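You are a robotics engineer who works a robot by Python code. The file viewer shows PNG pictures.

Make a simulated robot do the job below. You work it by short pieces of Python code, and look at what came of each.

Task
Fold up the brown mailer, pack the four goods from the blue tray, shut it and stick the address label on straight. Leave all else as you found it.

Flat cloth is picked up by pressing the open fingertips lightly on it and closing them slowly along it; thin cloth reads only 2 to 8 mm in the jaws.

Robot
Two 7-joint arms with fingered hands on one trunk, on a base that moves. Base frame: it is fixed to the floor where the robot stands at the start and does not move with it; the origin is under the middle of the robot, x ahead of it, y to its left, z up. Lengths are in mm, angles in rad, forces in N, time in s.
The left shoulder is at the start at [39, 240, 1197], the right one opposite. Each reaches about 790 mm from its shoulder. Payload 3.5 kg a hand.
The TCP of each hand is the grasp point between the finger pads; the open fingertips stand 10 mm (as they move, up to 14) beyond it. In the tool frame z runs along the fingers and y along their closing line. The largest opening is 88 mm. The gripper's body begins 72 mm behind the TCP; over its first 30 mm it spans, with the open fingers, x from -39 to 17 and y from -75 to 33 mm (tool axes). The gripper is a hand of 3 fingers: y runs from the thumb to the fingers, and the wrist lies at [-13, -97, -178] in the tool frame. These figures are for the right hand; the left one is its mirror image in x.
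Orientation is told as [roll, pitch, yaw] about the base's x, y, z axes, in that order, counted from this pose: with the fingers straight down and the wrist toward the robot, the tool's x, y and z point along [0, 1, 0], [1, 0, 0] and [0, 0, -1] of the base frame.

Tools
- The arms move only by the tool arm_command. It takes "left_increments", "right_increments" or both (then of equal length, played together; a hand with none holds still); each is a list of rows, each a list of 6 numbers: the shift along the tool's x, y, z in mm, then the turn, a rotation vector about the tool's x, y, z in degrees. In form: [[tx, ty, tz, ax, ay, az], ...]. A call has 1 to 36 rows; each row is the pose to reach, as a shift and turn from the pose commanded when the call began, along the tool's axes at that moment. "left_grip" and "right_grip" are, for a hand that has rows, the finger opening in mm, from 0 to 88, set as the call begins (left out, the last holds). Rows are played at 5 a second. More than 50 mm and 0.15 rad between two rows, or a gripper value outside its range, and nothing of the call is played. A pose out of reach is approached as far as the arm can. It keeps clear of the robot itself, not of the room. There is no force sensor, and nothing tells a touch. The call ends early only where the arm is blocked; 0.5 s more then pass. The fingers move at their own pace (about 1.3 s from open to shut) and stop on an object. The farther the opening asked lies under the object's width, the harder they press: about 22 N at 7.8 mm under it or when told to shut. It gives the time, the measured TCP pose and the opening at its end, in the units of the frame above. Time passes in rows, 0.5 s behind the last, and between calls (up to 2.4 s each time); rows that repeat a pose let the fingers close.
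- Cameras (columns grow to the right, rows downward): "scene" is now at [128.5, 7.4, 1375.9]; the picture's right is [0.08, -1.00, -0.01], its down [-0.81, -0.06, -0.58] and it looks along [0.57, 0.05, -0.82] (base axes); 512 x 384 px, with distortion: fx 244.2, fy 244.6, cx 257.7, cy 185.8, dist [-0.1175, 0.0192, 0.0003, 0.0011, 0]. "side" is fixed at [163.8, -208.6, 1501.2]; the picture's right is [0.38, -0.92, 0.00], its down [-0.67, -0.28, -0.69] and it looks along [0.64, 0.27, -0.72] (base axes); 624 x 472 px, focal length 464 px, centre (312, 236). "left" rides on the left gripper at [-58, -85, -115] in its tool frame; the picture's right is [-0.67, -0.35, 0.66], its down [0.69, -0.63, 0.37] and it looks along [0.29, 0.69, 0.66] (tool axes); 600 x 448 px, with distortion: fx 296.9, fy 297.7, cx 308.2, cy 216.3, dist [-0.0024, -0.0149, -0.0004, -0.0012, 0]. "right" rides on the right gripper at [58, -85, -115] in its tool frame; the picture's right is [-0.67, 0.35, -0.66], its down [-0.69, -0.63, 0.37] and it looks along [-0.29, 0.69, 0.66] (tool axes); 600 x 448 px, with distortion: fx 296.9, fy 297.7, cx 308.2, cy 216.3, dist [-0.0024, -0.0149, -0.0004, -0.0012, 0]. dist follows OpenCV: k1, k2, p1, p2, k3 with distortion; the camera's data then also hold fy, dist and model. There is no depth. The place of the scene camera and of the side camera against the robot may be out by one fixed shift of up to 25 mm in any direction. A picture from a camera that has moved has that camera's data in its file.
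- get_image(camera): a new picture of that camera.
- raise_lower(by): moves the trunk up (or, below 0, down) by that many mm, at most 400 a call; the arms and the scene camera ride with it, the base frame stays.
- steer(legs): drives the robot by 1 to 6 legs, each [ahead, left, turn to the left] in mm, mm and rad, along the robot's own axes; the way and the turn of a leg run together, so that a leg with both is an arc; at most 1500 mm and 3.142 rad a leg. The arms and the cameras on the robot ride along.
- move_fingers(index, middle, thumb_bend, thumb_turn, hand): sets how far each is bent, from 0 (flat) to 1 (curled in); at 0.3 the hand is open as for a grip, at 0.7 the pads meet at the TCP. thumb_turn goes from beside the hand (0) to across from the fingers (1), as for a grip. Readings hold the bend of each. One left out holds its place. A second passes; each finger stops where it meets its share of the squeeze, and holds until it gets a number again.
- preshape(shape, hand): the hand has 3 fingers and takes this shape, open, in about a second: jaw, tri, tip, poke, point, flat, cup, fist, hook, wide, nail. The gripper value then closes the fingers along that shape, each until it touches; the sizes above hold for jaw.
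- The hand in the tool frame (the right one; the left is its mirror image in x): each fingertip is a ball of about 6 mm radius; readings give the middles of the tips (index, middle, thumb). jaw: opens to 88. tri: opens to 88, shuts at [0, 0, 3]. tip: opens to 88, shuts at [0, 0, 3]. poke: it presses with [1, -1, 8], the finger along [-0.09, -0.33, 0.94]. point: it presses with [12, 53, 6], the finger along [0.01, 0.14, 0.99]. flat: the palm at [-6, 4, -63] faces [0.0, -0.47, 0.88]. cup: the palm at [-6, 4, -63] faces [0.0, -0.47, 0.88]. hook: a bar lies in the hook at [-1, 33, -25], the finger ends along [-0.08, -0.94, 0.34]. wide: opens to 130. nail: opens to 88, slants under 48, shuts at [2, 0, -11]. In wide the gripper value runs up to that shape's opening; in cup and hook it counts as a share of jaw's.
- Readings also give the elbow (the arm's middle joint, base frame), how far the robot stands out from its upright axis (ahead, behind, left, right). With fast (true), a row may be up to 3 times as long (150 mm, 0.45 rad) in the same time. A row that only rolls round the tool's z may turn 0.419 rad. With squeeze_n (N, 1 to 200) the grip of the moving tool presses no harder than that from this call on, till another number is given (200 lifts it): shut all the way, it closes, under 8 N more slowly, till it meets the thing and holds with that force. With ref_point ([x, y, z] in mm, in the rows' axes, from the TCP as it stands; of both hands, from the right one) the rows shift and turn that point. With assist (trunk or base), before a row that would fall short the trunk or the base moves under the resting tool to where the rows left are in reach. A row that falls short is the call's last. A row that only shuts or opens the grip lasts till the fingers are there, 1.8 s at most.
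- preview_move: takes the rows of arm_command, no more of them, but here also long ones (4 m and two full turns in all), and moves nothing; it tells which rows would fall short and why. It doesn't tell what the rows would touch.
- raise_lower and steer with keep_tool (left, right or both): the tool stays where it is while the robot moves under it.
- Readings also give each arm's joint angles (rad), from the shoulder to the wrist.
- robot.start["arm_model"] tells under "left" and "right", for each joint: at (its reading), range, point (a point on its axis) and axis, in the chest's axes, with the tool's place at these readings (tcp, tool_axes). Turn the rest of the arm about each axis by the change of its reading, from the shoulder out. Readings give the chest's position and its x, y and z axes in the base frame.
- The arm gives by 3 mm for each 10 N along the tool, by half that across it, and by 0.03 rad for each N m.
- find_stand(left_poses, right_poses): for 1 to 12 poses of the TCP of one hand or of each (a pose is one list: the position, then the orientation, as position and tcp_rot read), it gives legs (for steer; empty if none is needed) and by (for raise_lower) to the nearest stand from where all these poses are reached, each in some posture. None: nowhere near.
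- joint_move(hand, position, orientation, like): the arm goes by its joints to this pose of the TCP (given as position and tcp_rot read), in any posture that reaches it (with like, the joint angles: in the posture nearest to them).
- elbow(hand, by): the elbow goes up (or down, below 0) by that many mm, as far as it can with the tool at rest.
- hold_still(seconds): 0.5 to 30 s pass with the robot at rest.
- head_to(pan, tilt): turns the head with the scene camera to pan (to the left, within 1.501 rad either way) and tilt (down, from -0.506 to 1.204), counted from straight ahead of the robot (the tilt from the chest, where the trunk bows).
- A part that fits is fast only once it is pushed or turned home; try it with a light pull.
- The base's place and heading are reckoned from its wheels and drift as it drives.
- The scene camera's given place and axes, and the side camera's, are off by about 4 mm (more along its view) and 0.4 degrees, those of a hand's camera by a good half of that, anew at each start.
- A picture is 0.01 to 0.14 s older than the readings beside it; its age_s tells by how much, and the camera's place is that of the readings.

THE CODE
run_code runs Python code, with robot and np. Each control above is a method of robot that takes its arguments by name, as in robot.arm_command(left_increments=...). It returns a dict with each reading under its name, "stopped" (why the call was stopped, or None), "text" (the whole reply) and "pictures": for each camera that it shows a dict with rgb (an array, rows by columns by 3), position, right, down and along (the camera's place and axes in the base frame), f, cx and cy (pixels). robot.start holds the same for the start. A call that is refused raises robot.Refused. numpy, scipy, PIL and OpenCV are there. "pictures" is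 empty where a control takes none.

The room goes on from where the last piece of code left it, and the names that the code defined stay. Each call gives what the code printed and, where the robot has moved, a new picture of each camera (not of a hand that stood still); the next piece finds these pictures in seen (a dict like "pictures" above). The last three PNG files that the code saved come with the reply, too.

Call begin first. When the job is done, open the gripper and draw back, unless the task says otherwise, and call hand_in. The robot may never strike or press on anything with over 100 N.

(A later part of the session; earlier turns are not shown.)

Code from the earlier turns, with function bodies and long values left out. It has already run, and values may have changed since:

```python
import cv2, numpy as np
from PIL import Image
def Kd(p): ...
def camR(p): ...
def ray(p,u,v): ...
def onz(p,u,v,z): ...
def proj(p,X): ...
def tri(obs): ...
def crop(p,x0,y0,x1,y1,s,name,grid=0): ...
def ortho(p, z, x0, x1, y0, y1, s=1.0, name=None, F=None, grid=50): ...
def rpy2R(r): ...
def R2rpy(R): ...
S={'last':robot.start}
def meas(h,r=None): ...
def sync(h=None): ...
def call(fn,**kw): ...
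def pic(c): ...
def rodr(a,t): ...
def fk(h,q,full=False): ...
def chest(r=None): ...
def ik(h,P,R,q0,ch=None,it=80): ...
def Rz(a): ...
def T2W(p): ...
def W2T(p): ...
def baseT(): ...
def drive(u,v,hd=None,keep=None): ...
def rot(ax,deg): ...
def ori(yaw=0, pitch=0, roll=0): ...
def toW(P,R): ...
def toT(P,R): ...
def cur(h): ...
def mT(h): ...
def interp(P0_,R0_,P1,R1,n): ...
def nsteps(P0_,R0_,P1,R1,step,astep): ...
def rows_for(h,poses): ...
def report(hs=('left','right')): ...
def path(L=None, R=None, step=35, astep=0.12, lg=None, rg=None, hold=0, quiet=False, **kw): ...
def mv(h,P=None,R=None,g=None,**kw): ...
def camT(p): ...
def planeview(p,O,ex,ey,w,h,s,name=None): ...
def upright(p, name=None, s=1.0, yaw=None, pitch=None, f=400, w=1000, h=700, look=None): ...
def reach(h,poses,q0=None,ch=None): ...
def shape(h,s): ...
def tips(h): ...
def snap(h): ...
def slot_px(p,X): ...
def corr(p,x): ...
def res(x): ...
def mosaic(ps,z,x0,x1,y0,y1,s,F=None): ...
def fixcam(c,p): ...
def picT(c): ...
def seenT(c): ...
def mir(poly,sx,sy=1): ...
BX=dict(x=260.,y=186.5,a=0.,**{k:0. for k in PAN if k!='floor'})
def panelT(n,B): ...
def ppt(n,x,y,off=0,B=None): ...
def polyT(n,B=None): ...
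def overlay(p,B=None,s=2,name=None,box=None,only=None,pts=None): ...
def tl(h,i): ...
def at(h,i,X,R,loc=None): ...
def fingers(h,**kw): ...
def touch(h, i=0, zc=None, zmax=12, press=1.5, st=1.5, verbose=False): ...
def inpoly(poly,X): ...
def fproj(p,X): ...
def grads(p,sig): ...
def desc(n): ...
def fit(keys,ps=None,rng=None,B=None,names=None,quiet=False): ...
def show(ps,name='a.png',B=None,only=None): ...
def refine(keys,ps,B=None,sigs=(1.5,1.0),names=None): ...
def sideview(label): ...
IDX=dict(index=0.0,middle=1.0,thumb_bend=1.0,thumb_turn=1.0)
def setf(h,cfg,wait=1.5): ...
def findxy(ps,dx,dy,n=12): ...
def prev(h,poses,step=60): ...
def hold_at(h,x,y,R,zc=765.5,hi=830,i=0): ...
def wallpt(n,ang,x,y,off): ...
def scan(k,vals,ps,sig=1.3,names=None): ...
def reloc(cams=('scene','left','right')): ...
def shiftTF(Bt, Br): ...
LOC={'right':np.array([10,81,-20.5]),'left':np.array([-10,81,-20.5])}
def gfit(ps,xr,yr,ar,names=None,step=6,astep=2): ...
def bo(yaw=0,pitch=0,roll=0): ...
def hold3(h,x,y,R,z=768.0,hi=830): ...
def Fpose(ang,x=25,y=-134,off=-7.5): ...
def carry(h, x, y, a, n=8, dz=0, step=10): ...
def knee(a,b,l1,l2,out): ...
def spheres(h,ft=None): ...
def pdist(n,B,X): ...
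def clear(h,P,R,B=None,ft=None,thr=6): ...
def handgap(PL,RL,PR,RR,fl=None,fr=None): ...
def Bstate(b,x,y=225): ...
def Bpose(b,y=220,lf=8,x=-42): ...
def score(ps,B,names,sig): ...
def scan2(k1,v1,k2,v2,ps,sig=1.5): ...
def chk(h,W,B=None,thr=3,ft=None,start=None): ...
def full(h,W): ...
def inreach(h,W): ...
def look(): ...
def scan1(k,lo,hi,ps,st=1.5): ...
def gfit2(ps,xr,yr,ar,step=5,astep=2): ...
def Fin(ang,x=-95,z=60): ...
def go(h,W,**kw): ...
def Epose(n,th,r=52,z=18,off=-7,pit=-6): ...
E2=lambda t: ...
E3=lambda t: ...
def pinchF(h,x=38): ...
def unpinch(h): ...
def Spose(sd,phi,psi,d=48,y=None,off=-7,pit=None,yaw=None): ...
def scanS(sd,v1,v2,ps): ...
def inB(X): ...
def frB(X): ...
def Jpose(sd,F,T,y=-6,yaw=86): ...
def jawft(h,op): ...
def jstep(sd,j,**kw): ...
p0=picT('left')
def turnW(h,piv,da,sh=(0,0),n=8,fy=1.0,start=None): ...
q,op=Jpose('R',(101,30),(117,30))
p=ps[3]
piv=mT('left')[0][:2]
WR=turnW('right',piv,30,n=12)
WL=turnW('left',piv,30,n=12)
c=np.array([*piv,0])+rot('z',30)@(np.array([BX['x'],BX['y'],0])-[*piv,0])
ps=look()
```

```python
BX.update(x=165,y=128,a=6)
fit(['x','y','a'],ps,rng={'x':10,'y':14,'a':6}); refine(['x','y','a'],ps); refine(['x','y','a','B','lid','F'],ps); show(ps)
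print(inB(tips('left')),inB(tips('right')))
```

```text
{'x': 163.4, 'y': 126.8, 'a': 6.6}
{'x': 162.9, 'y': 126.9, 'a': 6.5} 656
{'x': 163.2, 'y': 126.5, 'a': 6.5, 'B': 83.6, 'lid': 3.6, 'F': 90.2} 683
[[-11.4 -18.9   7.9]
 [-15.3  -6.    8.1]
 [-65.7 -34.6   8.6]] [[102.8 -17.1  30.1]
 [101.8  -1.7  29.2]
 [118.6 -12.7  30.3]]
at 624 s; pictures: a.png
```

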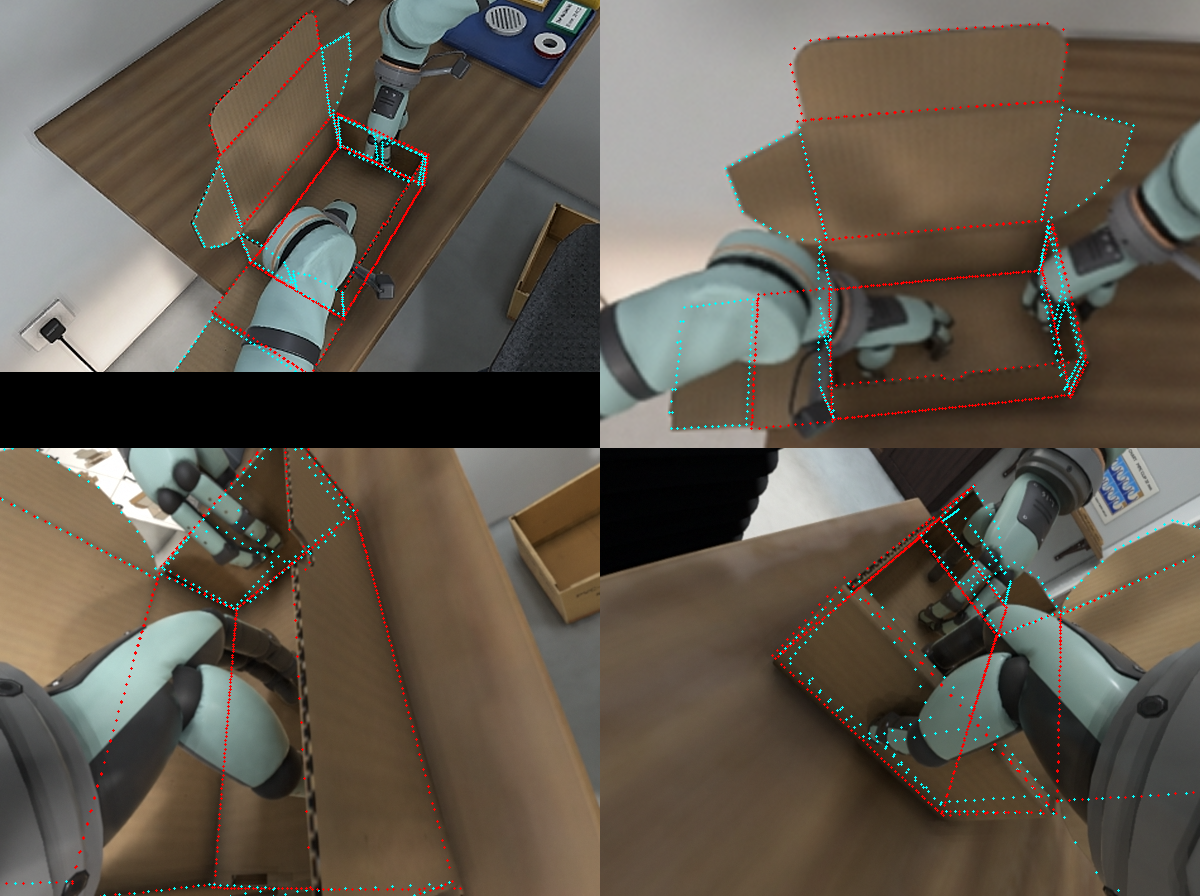

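```python
P,R=cur('left'); path(L=[(P+[0,0,20],R)],step=8,quiet=True)
go('left',[(P+[0,0,115],R)])
ps=look(); fit(['x','y','a'],ps,rng={'x':6,'y':8,'a':6}); refine(['x','y','a'],ps); show(ps)
SEQ=[(0,0),(4,6),(10,18),(20,32),(35,48),(50,62),(65,78),(80,95),(90,110),(90,120)]
poses=[Spose('L',a,b)[0] for a,b in SEQ]
reach('left',poses)
```

```text
L tcp [127.4  94.8 884.6] err [0.5 0.8 1.1] aerr 0.1 grip 44.8 tips [[155.3, 103.5, 881.6], [148.3, 116.6, 881.7], [102.1, 81.2, 883.1]]
{'x': 162.0, 'y': 127.2, 'a': 6.7}
{'x': 162.0, 'y': 127.2, 'a': 6.6} 605
left [-113.2   73.6  682.2] err (0, 0) q [0.57, 1.08, -1.55, 1.32, 0.52, 1.16, -0.19] elbow [-326.8 -148.   996.3]
left [-113.8   74.4  696.4] err (0, 0) q [0.6, 1.12, -1.56, 1.37, 0.51, 1.15, -0.17] elbow [-333.2 -146.3 1008.7]
left [-110.5   76.6  720.1] err (0, 0) q [0.64, 1.18, -1.57, 1.46, 0.5, 1.11, -0.14] elbow [-341.4 -142.7 1028.2]
left [-100.6   82.1  753.1] err (0, 0) q [0.78, 1.26, -1.64, 1.55, 0.4, 1.04, 0.01] elbow [-347.2 -126.6 1061.9]
left [-77.2  91.5 790.8] err (0, 0) q [1.03, 1.32, -1.76, 1.66, 0.25, 0.9, 0.27] elbow [-344.  -100.  1105.4]
left [-53.4  98.2 822.4] err (np.float64(0.2), np.float64(0.0)) q [1.41, 1.34, -1.99, 1.84, 0.11, 0.57, 0.68] elbow [-329.2  -70.5 1166.1]
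left [-24.7 100.4 845.7] err (0, 0) q [1.93, 1.13, -2.4, 1.99, 0.05, 0.23, 1.2] elbow [-261.6  -17.7 1249.6]
left [  5.7 103.7 856.9] err (0, 0) q [2.2, 0.73, -2.54, 1.96, -0.67, 0.22, 2.3] elbow [-141.6   17.9 1305.3]
left [ 22.4 105.9 851.2] err (0, 0) q [2.23, 0.53, -2.54, 1.87, -0.83, 0.37, 2.54] elbow [ -80.5   25.8 1305.2]
left [ 21.8 105.9 847.9] err (0, 0) q [2.23, 0.47, -2.55, 1.84, -0.84, 0.42, 2.56] elbow [ -63.7   26.8 1302.5]
at 626 s; pictures: scene, left, side, a.png
```

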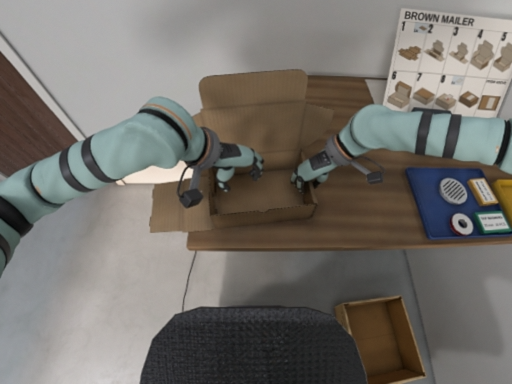

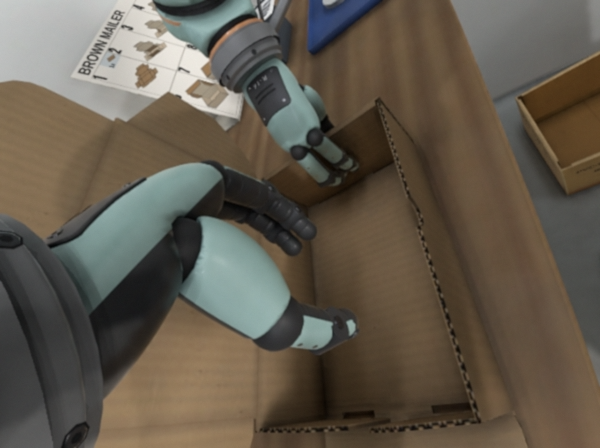

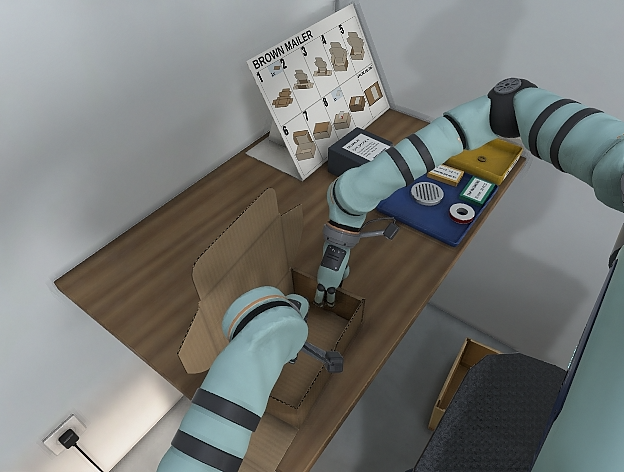

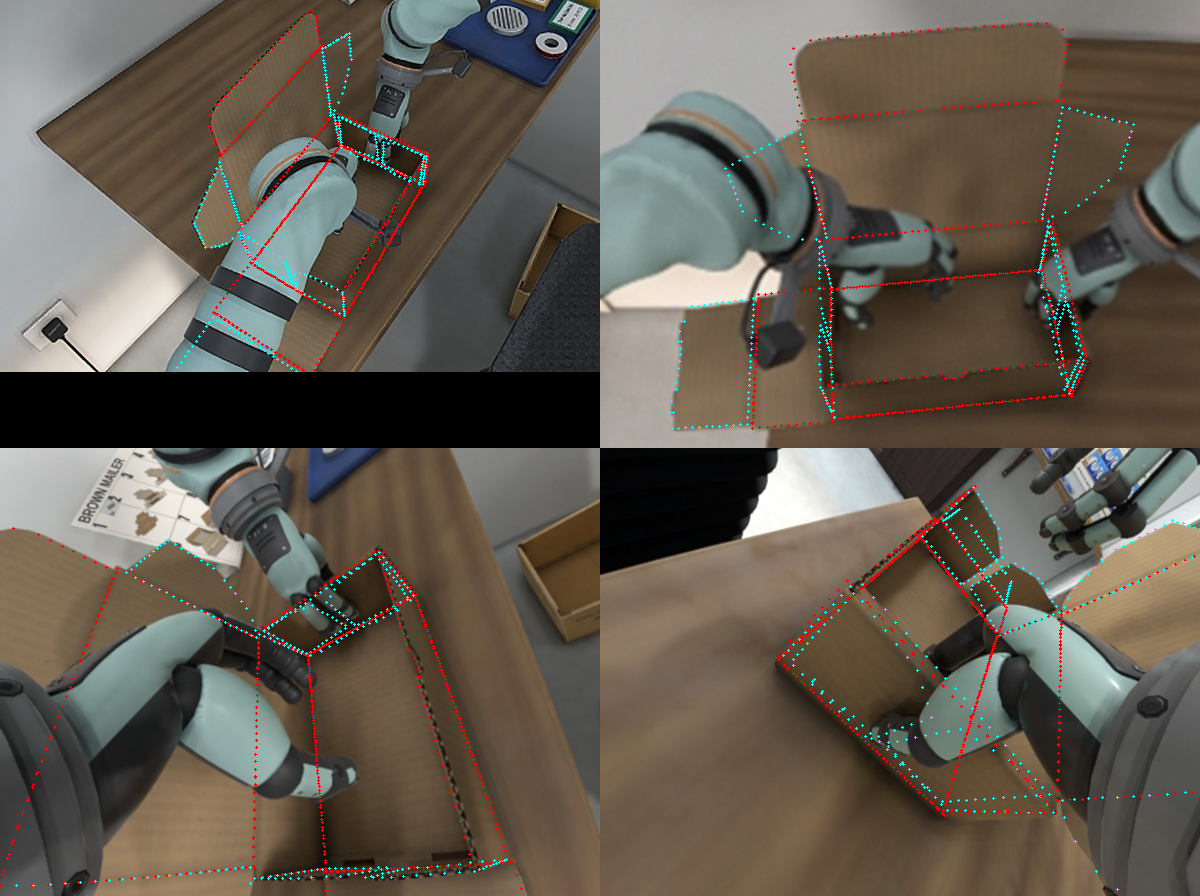

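```python
P,R=cur('left')
go('left',[(P+[0,0,30],R),(np.array([-60,60,920]),bo(-62,20,0))],quiet=True)
mv('right',g=46,hold=6,quiet=True)
P,R=cur('right'); path(R=[(P+[0,0,70],R)],step=12,quiet=True)
ps=look(); refine(['x','y','a'],ps)
R=bo(75,0,0); a=ppt('floor',42,-8)
go('right',[([a[0],a[1],865],R),([a[0],a[1],782],R)],quiet=True)
path(R=[([a[0],a[1],764.5],R)],step=4)
ps=look(); refine(['x','y','a'],ps); refine(['dL','eFL','eBL','B','lid'],ps); show(ps)
```

```text
{'x': 161.5, 'y': 128.7, 'a': 7.0} 850
R tcp [200.4 124.1 771.4] err [-3.8 -1.8  6.9] aerr 0.2 grip 46.3 tips [[171.1, 124.2, 768.1], [174.0, 137.2, 768.0], [230.9, 119.8, 768.1]]
{'x': 162.4, 'y': 128.3, 'a': 6.9} 805
{'dL': 9.9, 'eFL': 89.1, 'eBL': 89.7, 'B': 84.2, 'lid': 2.8} 814
at 637 s; pictures: scene, right, left, side, a.png
```

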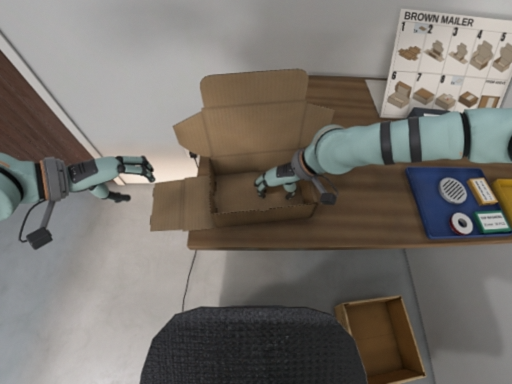

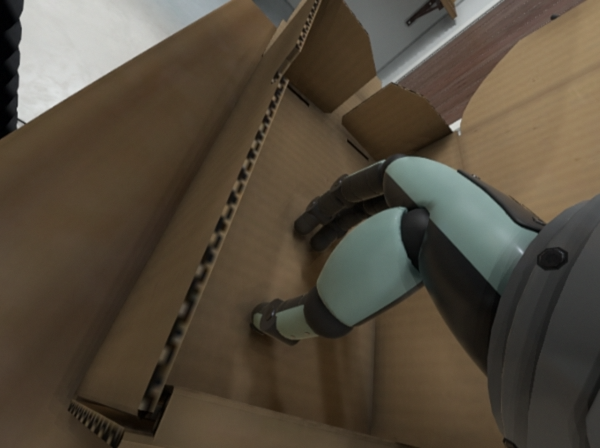

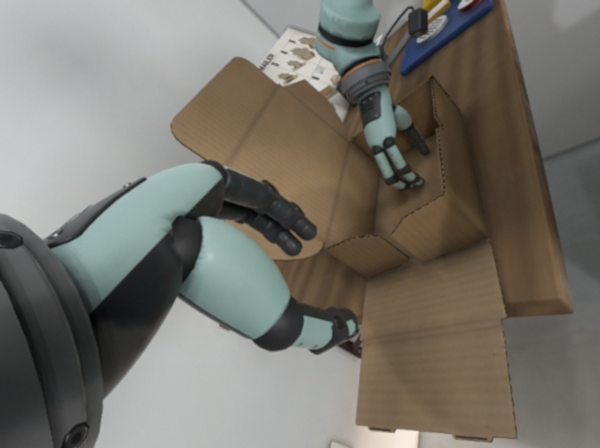

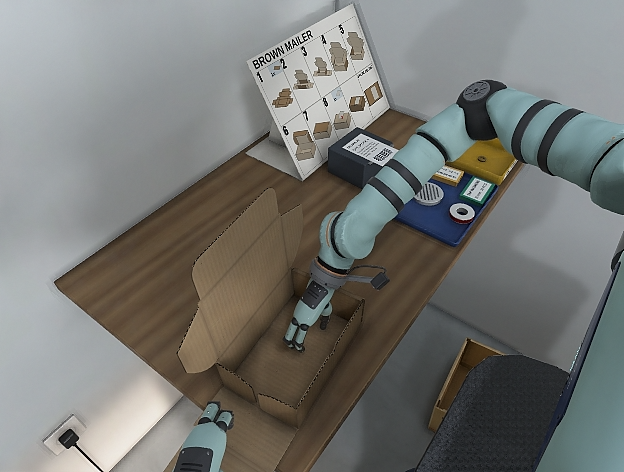

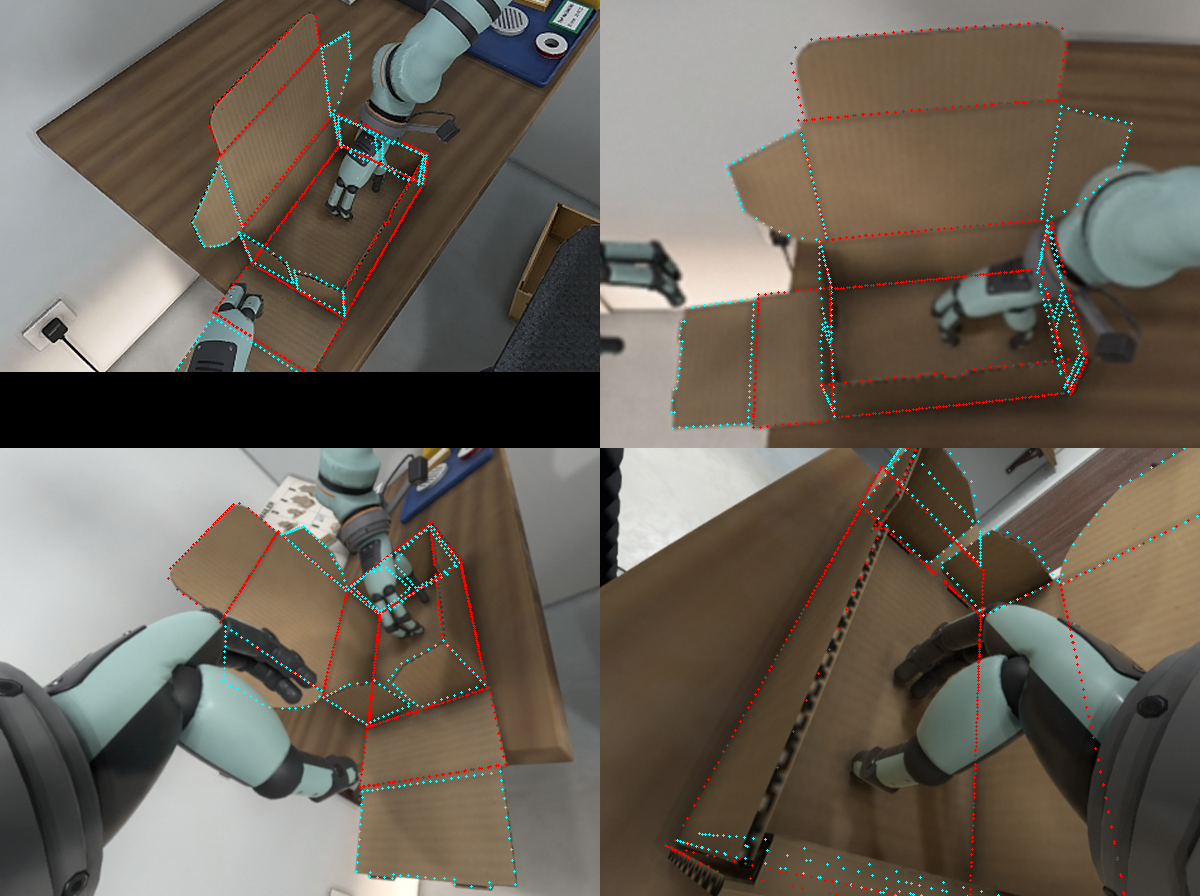

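```python
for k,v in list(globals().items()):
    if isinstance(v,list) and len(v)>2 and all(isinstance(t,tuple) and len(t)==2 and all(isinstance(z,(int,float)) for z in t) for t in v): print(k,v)
setf('left',IDX)
SEQ=[(0,0),(5,4),(12,10),(25,20),(42,33),(58,36),(74,39),(88,44),(90,60),(90,80),(90,100),(90,120)]
for a,b in SEQ:
    q,B=Spose('L',a,b)
    Q=polyT('IL',B); D=np.vstack([np.linspace(Q[i],Q[(i+1)%len(Q)],20) for i in range(len(Q))])
    print((a,b),inB(q[0]+q[1]@LOC['left']).round(),clear('left',*q,B,thr=6),'dust gap',pdist('dL',B,D).min().round(1),handgap(*q,*mT('right')))
```

```text
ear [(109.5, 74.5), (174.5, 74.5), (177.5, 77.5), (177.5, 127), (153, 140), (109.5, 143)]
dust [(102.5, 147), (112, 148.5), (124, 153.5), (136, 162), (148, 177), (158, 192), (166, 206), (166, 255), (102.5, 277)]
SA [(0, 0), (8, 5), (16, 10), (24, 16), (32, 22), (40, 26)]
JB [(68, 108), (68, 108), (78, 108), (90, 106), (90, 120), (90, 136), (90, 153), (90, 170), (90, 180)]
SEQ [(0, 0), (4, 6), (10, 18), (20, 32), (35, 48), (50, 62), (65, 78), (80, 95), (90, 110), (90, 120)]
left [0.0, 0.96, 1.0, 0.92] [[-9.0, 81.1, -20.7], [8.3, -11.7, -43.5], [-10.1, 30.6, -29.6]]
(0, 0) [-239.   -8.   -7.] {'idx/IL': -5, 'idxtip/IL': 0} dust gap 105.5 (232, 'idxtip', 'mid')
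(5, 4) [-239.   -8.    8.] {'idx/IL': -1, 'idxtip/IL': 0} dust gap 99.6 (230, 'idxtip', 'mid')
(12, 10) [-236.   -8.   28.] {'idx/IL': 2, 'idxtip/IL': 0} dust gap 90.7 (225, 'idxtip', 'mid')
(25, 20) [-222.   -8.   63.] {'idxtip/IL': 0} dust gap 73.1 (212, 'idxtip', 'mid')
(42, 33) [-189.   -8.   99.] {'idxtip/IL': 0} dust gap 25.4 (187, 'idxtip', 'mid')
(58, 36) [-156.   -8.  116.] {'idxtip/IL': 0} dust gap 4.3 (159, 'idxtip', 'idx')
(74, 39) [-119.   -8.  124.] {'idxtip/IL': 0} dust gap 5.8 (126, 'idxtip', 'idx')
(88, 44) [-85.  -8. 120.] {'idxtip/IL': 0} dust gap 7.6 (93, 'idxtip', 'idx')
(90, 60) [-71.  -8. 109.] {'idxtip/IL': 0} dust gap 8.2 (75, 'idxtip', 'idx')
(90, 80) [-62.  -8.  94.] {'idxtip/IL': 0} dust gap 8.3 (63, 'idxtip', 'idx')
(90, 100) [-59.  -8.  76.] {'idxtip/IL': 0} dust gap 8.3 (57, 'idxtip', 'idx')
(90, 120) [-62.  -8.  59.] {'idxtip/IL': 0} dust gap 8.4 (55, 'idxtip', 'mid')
at 640 s; pictures: scene, right, left, side
```

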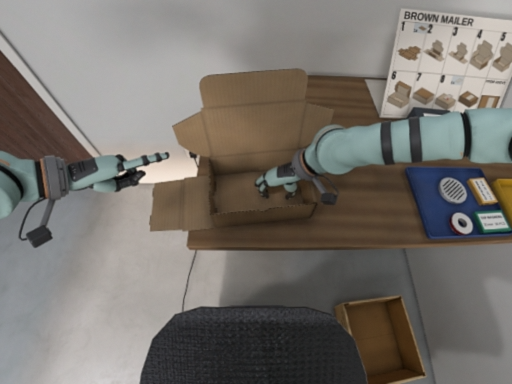

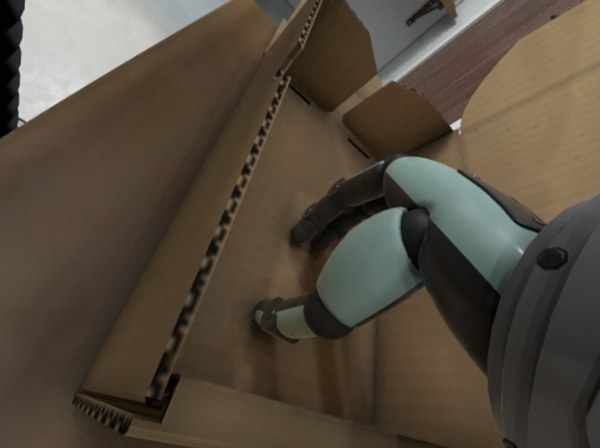

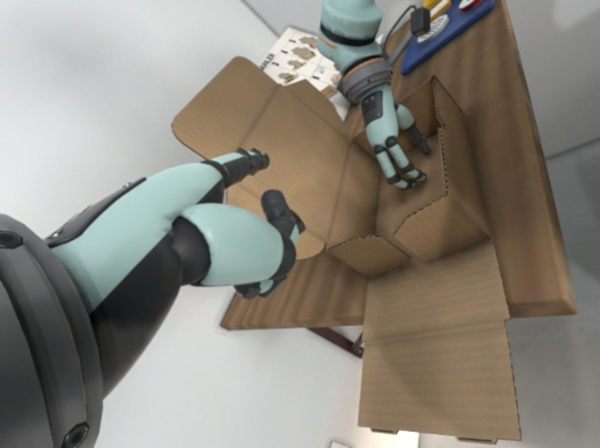

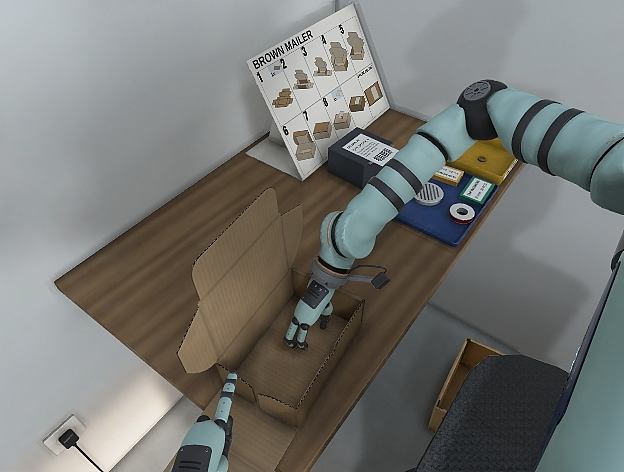

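```python
q0,_=Spose('L',0,0); R=q0[1]
def tipB(h,X,R): return at(h,0,frB(X),R,LOC[h])
W=[tipB('left',[-300,-20,110],bo(-58,40,0)),tipB('left',[-300,-15,-24],R),tipB('left',[-239,-8,-22],R)]
go('left',W)
W=[Spose('L',a,b)[0] for a,b in SEQ[:5]]
print(inreach('left',W))
path(L=W,step=8,astep=0.08)
ps=look(); scanS('L',np.arange(25,65,3),np.arange(0,70,6),ps); refine(['x','y','a'],ps); show(ps)
```

```text
L tcp [-112.6   76.5  668.7] err [-0.1  3.1  1.5] aerr 0.3 grip 36.2 tips [[-74.5, 95.2, 741.4], [-148.1, 57.9, 697.9], [-106.2, 68.4, 711.2]]
True
L tcp [-74.8  90.8 795.3] err [0.3 1.2 1.2] aerr 0.5 grip 35.2 tips [[-26.5, 102.9, 860.1], [-110.5, 85.8, 829.4], [-66.1, 83.0, 837.4]]
[(118, 49.0, 12.0), (110, 49.0, 18.0), (110, 46.0, 18.0), (105, 55.0, 0.0), (99, 46.0, 24.0)]
{'x': 161.5, 'y': 128.0, 'a': 6.8} 667
at 647 s; pictures: scene, left, side, a.png
```

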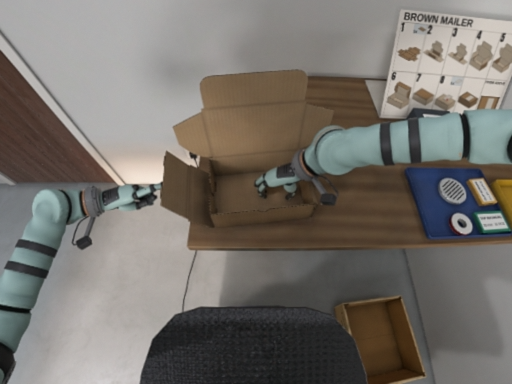

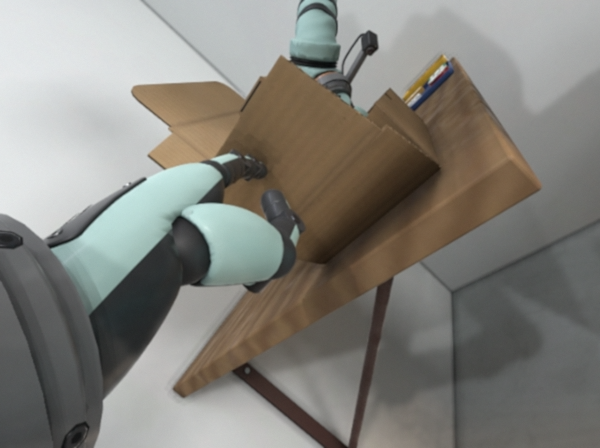

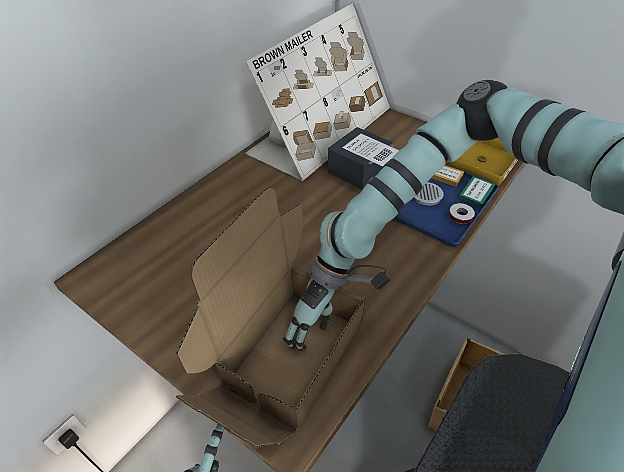

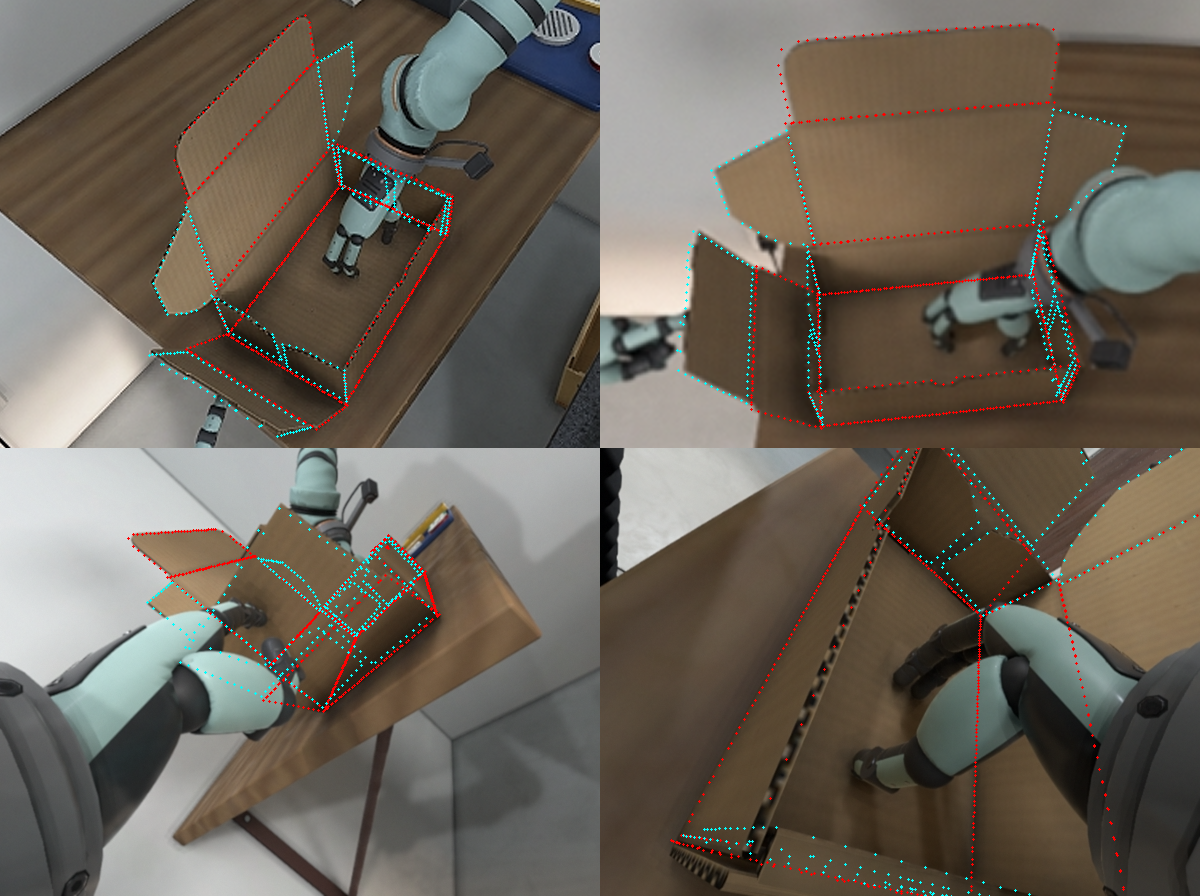

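```python
W=[Spose('L',a,b)[0] for a,b in [(56,25),(66,25),(76,26),(88,28)]]
print(inreach('left',W))
path(L=W,step=8,astep=0.08)
ps=look(); scanS('L',np.arange(70,100,2),np.arange(0,60,5),ps); refine(['x','y','a'],ps); show(ps)
```

```text
True
L tcp [ -5.4 105.1 842.6] err [0.3 1.3 0.8] aerr 0.6 grip 35.5 tips [[65.4, 103.5, 887.4], [-28.3, 107.9, 886.5], [15.6, 98.9, 880.5]]
[(158, 90.0, 20.0), (157, 90.0, 25.0), (157, 88.0, 25.0), (150, 92.0, 20.0), (146, 92.0, 15.0)]
{'x': 161.5, 'y': 128.6, 'a': 6.9} 690
at 650 s; pictures: scene, left, side, a.png
```

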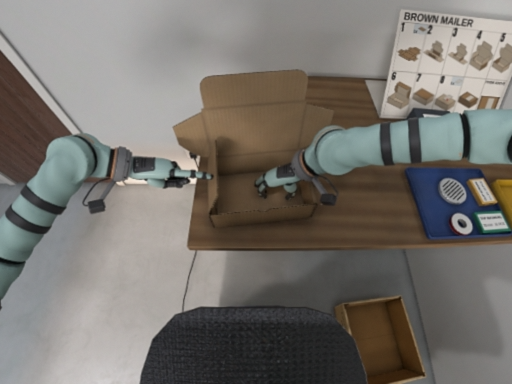

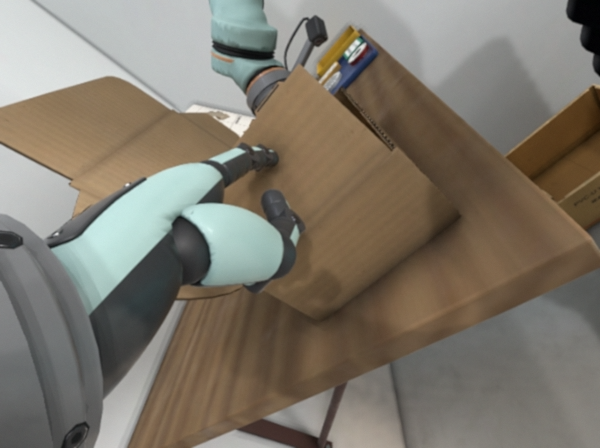

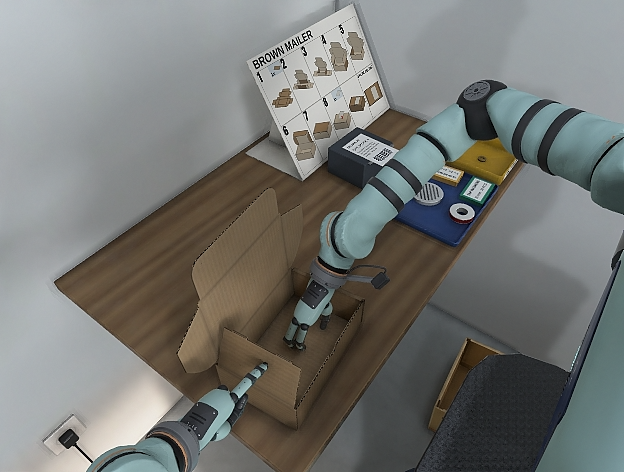

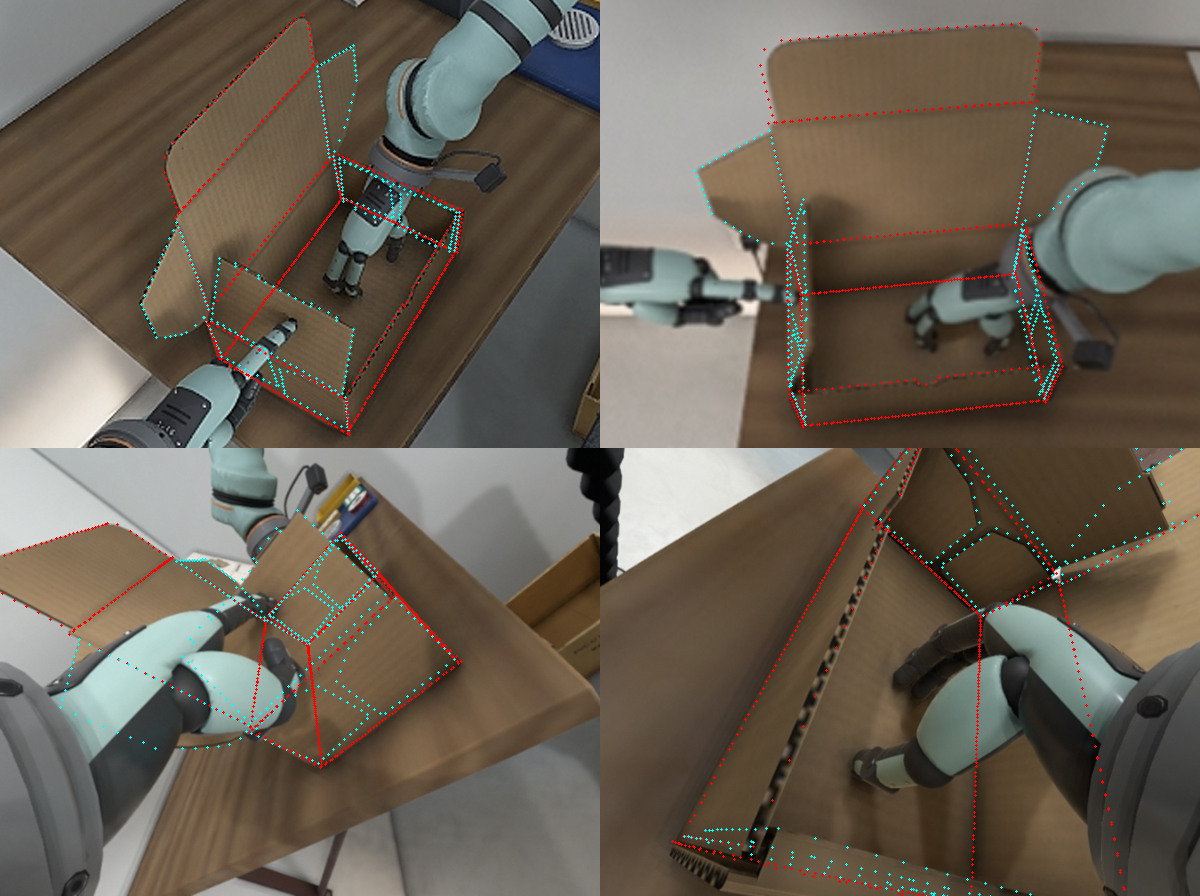

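```python
S2=[(90,40),(90,60),(90,80),(90,100),(90,120)]
W=[Spose('L',a,b)[0] for a,b in S2]
print(inreach('left',W))
path(L=W[:3],step=6,astep=0.08)
path(L=W[3:],step=6,astep=0.08)
ps=look(); scanS('L',np.arange(80,100,2),np.arange(80,130,4),ps); refine(['x','y','a'],ps); show(ps)
```

```text
True
L tcp [ 18.6 107.  859.4] err [1.7 1.2 2.1] aerr 0.4 grip 35.2 tips [[99.4, 119.0, 856.7], [23.5, 116.0, 907.9], [57.2, 104.8, 879.9]]
L tcp [ 23.5 108.3 849.5] err [2.1 1.6 1.6] aerr 0.4 grip 40.9 tips [[111.3, 113.3, 826.2], [42.5, 120.3, 893.7], [66.5, 107.0, 857.7]]
[(91, 90.0, 108.0), (91, 86.0, 108.0), (89, 86.0, 104.0), (88, 92.0, 104.0), (88, 88.0, 108.0)]
{'x': 160.7, 'y': 128.0, 'a': 6.7} 546
at 654 s; pictures: scene, left, side, a.png
```

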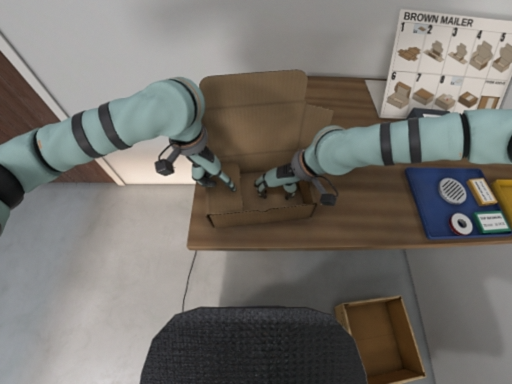

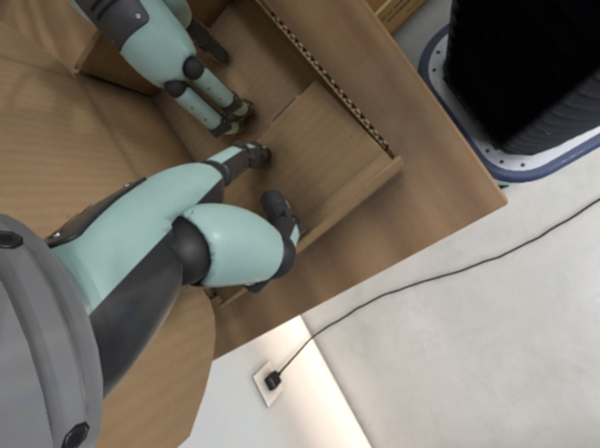

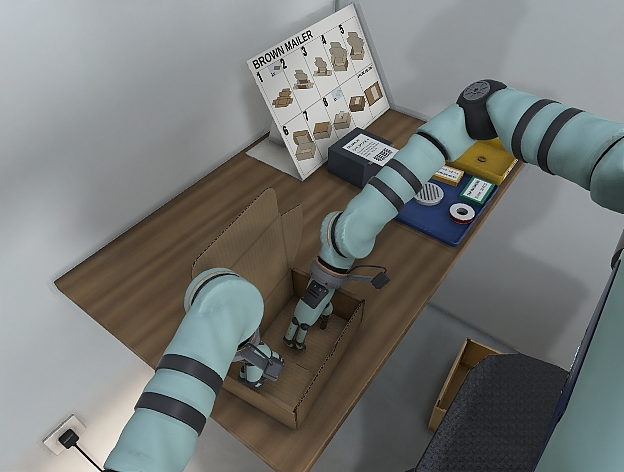

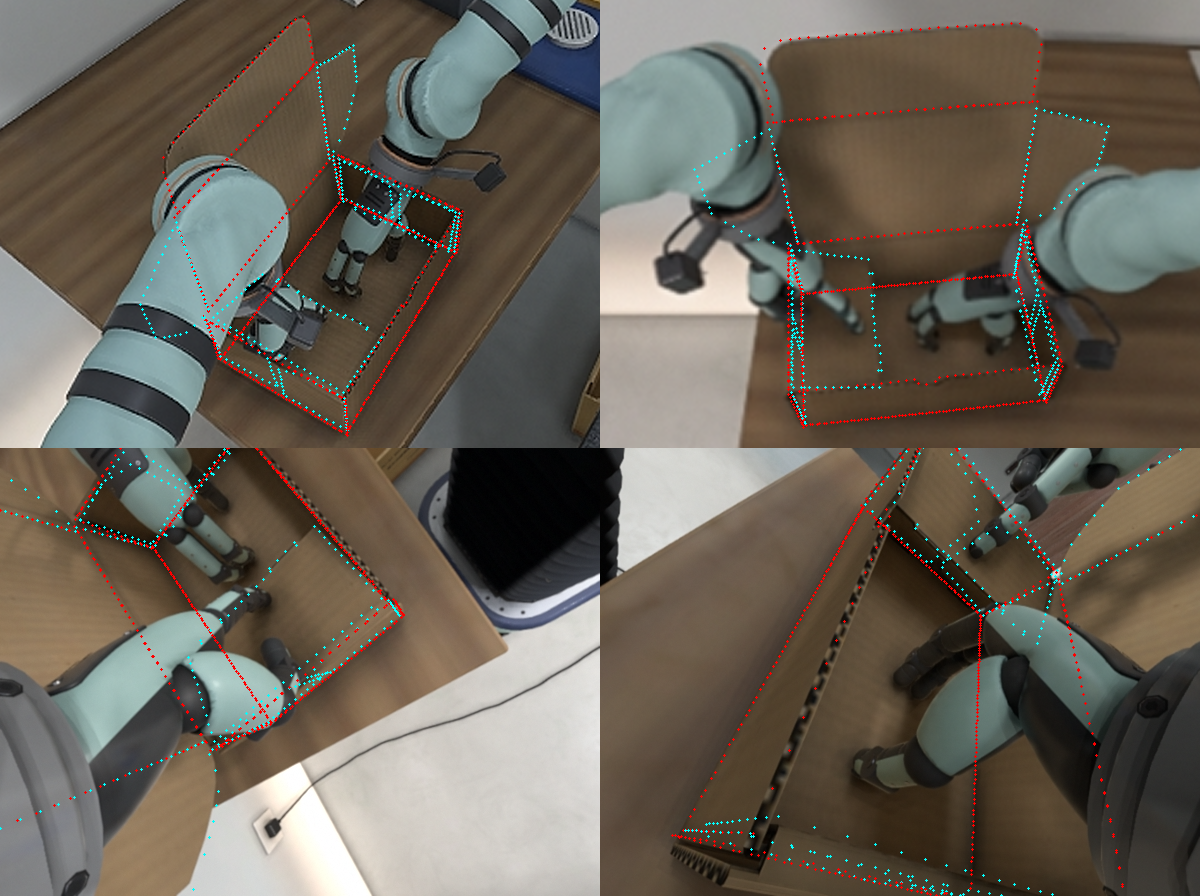

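```python
path(L=[Spose('L',90,130,pit=-35)[0]],step=4,astep=0.08)
print(inB(tips('left')).round())
W=[Spose('L',a,b)[0] for a,b in [(90,110),(90,90),(90,70),(90,45),(80,30),(65,25)]]
path(L=W,step=8,astep=0.08)
ps=look(); scanS('L',np.arange(40,92,3),np.arange(40,130,5),ps); refine(['x','y','a'],ps); show(ps)
```

```text
L tcp [ 19.4 107.6 846.2] err [1.6 1.3 3.7] aerr 0.7 grip 35.7 tips [[98.0, 110.3, 817.2], [39.5, 119.9, 889.8], [62.5, 106.6, 853.3]]
[[ -64.  -10.   56.]
 [-121.    6.  128.]
 [-100.  -10.   92.]]
L tcp [-42.9  98.9 820.9] err [0.8 0.9 2.1] aerr 0.2 grip 35.8 tips [[13.2, 103.6, 883.5], [-76.7, 98.0, 857.1], [-32.4, 91.3, 862.7]]
[(202, 64.0, 80.0), (188, 64.0, 85.0), (168, 67.0, 75.0), (167, 64.0, 90.0), (167, 64.0, 75.0)]
{'x': 162.0, 'y': 128.1, 'a': 6.9} 701
at 660 s; pictures: scene, left, side, a.png
```

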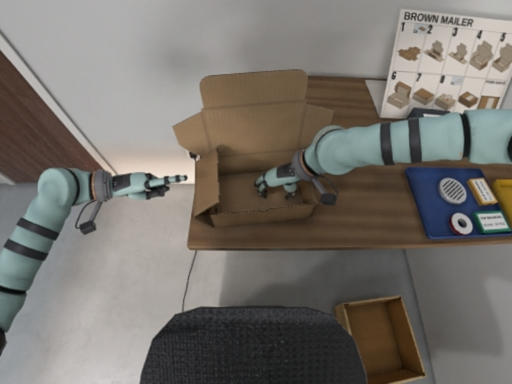

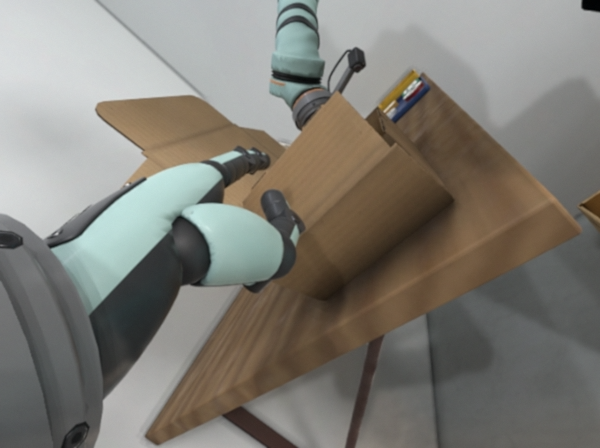

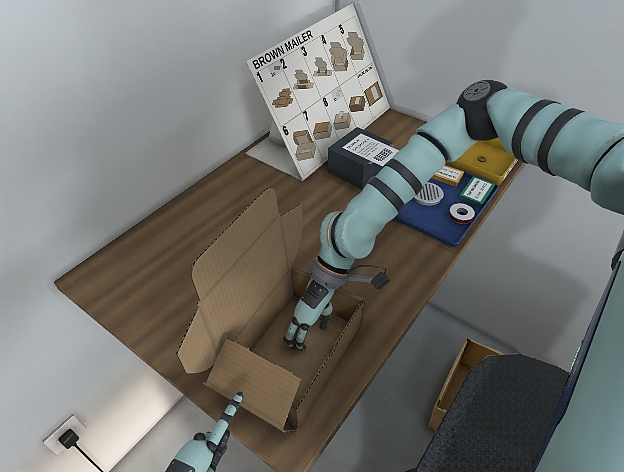

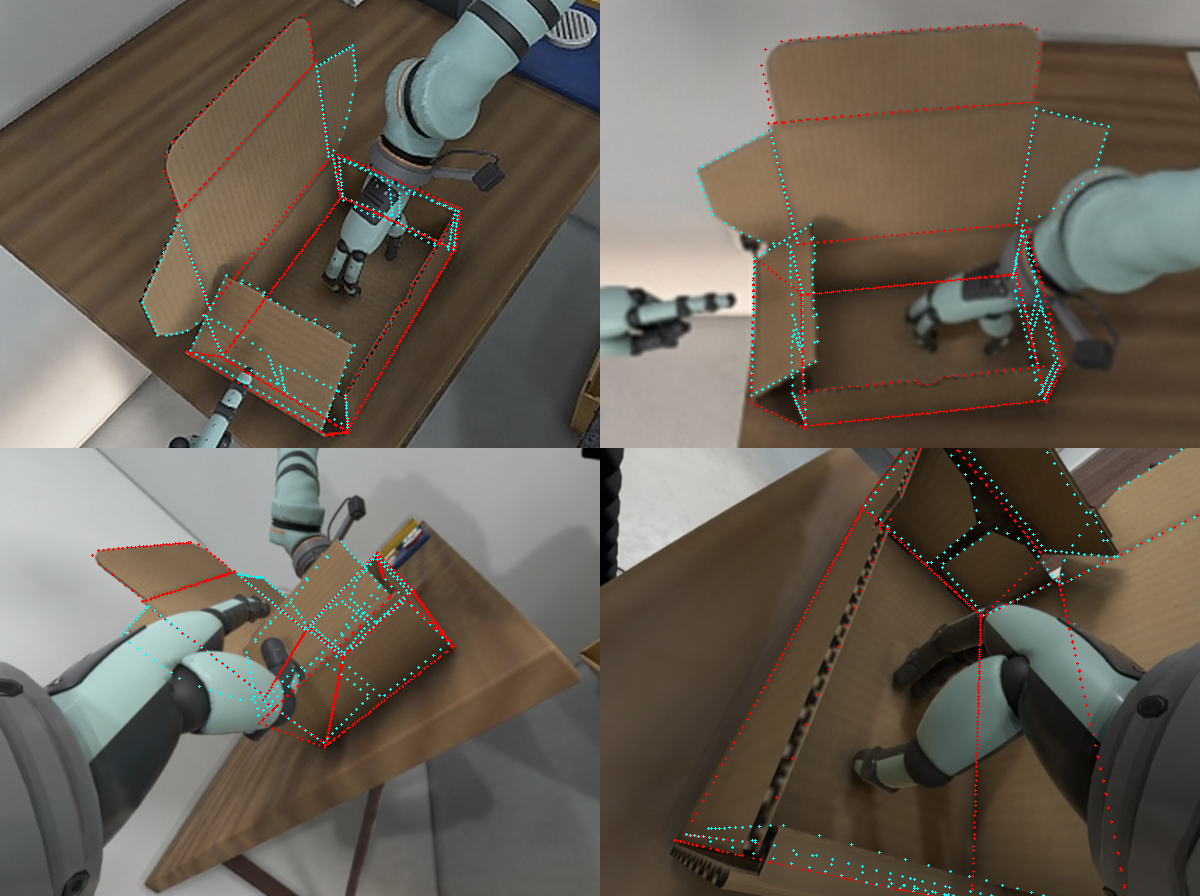

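```python
def stateFor(sd,F,T):
    # rough equilibrium: smallest fold from rest that clears the tips
    s=-1 if sd=='L' else 1; best=None
    for ph in np.arange(64,90.1,2):
        for ps_ in np.arange(80,181,2):
            B={**BX,'S'+sd:ph,'T'+sd:ps_/2,'I'+sd:ps_/2}
            R,t=panelT('I'+sd,B); f=R.T@(frB([s*F[0],0,F[1]])-t)
            R,t=panelT('S'+sd,B); g=R.T@(frB([s*T[0],0,T[1]])-t)
            if f[2]<-6.5 and g[2]<-6.5:
                E=(ph-64)**2+0.5*(ps_-80)**2
                if best is None or E<best[0]: best=(E,ph,ps_,round(abs(f[0])-191),B)
                break
    return best
JL=[((92,125),(178,80)),((88,112),(172,68)),((78,98),(162,58)),((68,86),(151,50)),((58,79),(135,50)),((49,67),(119,50)),((54,54),(121,46)),((63,41),(120.5,38)),((72,28),(120,29)),((80,19),(120,21))]
for j in JL:
    q,op=Jpose('L',*j); b=stateFor('L',*j)
    print(j,round(op),b[1:4],clear('left',*q,b[4],ft=jawft('left',op),thr=5),handgap(*q,*mT('right'),fl=jawft('left',op)))
_=reach('left',[Jpose('L',*j)[0] for j in JL])
```

```text
((92, 125), (178, 80)) 85 (np.float64(64.0), np.int64(80), 72) {} (100, 'idxtip', 'idx')
((88, 112), (172, 68)) 83 (np.float64(66.0), np.int64(84), 65) {'idxtip/IL': 0, 'midtip/IL': 1} (92, 'idxtip', 'idx')
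((78, 98), (162, 58)) 81 (np.float64(70.0), np.int64(94), 61) {'idxtip/IL': -1, 'midtip/IL': 0} (78, 'idxtip', 'idx')
((68, 86), (151, 50)) 78 (np.float64(72.0), np.int64(104), 64) {'idxtip/IL': -1, 'midtip/IL': -1} (66, 'idxtip', 'idx')
((58, 79), (135, 50)) 70 (np.float64(72.0), np.int64(110), 73) {'th/SL': -5, 'thtip/SL': 0, 'th/TL': -4, 'idxtip/IL': -1, 'midtip/IL': -1, 'th/IL': -3} (55, 'idxtip', 'idx')
((49, 67), (119, 50)) 60 (np.float64(90.0), np.int64(108), 59) {'th/eFL': 2, 'thtip/eFL': 1, 'th/SL': -1, 'thtip/SL': 0, 'th/TL': -1, 'idxtip/IL': 1, 'midtip/IL': 0, 'th/IL': 3} (43, 'idxtip', 'idx')
((54, 54), (121, 46)) 55 (np.float64(88.0), np.int64(122), 60) {'th/eFL': 1, 'thtip/eFL': 3, 'th/SL': -4, 'thtip/SL': 1, 'th/TL': -3, 'idxtip/IL': 1, 'midtip/IL': 0, 'th/IL': 1} (45, 'idxtip', 'idx')
((63, 41), (120.5, 38)) 46 (np.float64(88.0), np.int64(136), 58) {'th/eFL': 2, 'thtip/eFL': 3, 'th/SL': -3, 'thtip/SL': 0, 'th/TL': -3, 'idxtip/IL': 0, 'midtip/IL': -1, 'th/IL': 2} (47, 'mid', 'mid')
((72, 28), (120, 29)) 36 (np.float64(88.0), np.int64(152), 60) {'th/eFL': 1, 'thtip/eFL': 2, 'th/SL': -4, 'thtip/SL': 0, 'th/TL': -4, 'idxtip/IL': 1, 'midtip/IL': 0, 'th/IL': 1} (48, 'mid', 'mid')
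((80, 19), (120, 21)) 28 (np.float64(86.0), np.int64(162), 64) {'th/eFL': 2, 'thtip/eFL': 2, 'th/SL': -5, 'thtip/SL': 0, 'th/TL': -5, 'idxtip/IL': 1, 'midtip/IL': 0, 'th/IL': -2} (51, 'mid', 'mid')
left [ 27.6 105.7 866.4] err (0, 0) q [0.39, 0.77, -0.34, 1.9, 2.01, -1.2, -0.62] elbow [-280.5 -160.2  933.6]
left [ 32.6 106.3 853.9] err (0, 0) q [0.39, 0.74, -0.35, 1.88, 1.99, -1.19, -0.64] elbow [-274.  -161.5  927.3]
left [ 42.6 107.5 842. ] err (0, 0) q [0.41, 0.72, -0.39, 1.87, 1.92, -1.18, -0.61] elbow [-267.8 -155.3  924.8]
left [ 53.1 108.8 832. ] err (0, 0) q [0.43, 0.7, -0.43, 1.86, 1.86, -1.18, -0.58] elbow [-261.1 -148.5  922.7]
left [ 66.1 110.4 828.5] err (0, 0) q [0.48, 0.69, -0.48, 1.86, 1.78, -1.18, -0.5] elbow [-254.9 -136.4  924.2]
left [ 78.8 111.9 822.6] err (0, 0) q [0.57, 0.68, -0.58, 1.86, 1.66, -1.22, -0.33] elbow [-247.9 -112.8  933.3]
left [ 75.6 111.6 814.2] err (0, 0) q [0.63, 0.69, -0.64, 1.86, 1.61, -1.29, -0.2] elbow [-245.8  -97.4  942.9]
left [ 71.5 111.1 803.7] err (0, 0) q [0.65, 0.69, -0.68, 1.85, 1.58, -1.33, -0.16] elbow [-243.5  -91.7  945.6]
left [ 67.5 110.6 792.7] err (0, 0) q [0.68, 0.69, -0.72, 1.83, 1.55, -1.37, -0.11] elbow [-240.   -85.2  948.2]
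left [ 63.6 110.2 784.2] err (np.float64(0.1), np.float64(0.0)) q [0.68, 0.68, -0.73, 1.81, 1.54, -1.38, -0.11] elbow [-239.   -85.   947.7]
at 660 s; pictures: none, as the robot has not moved
```

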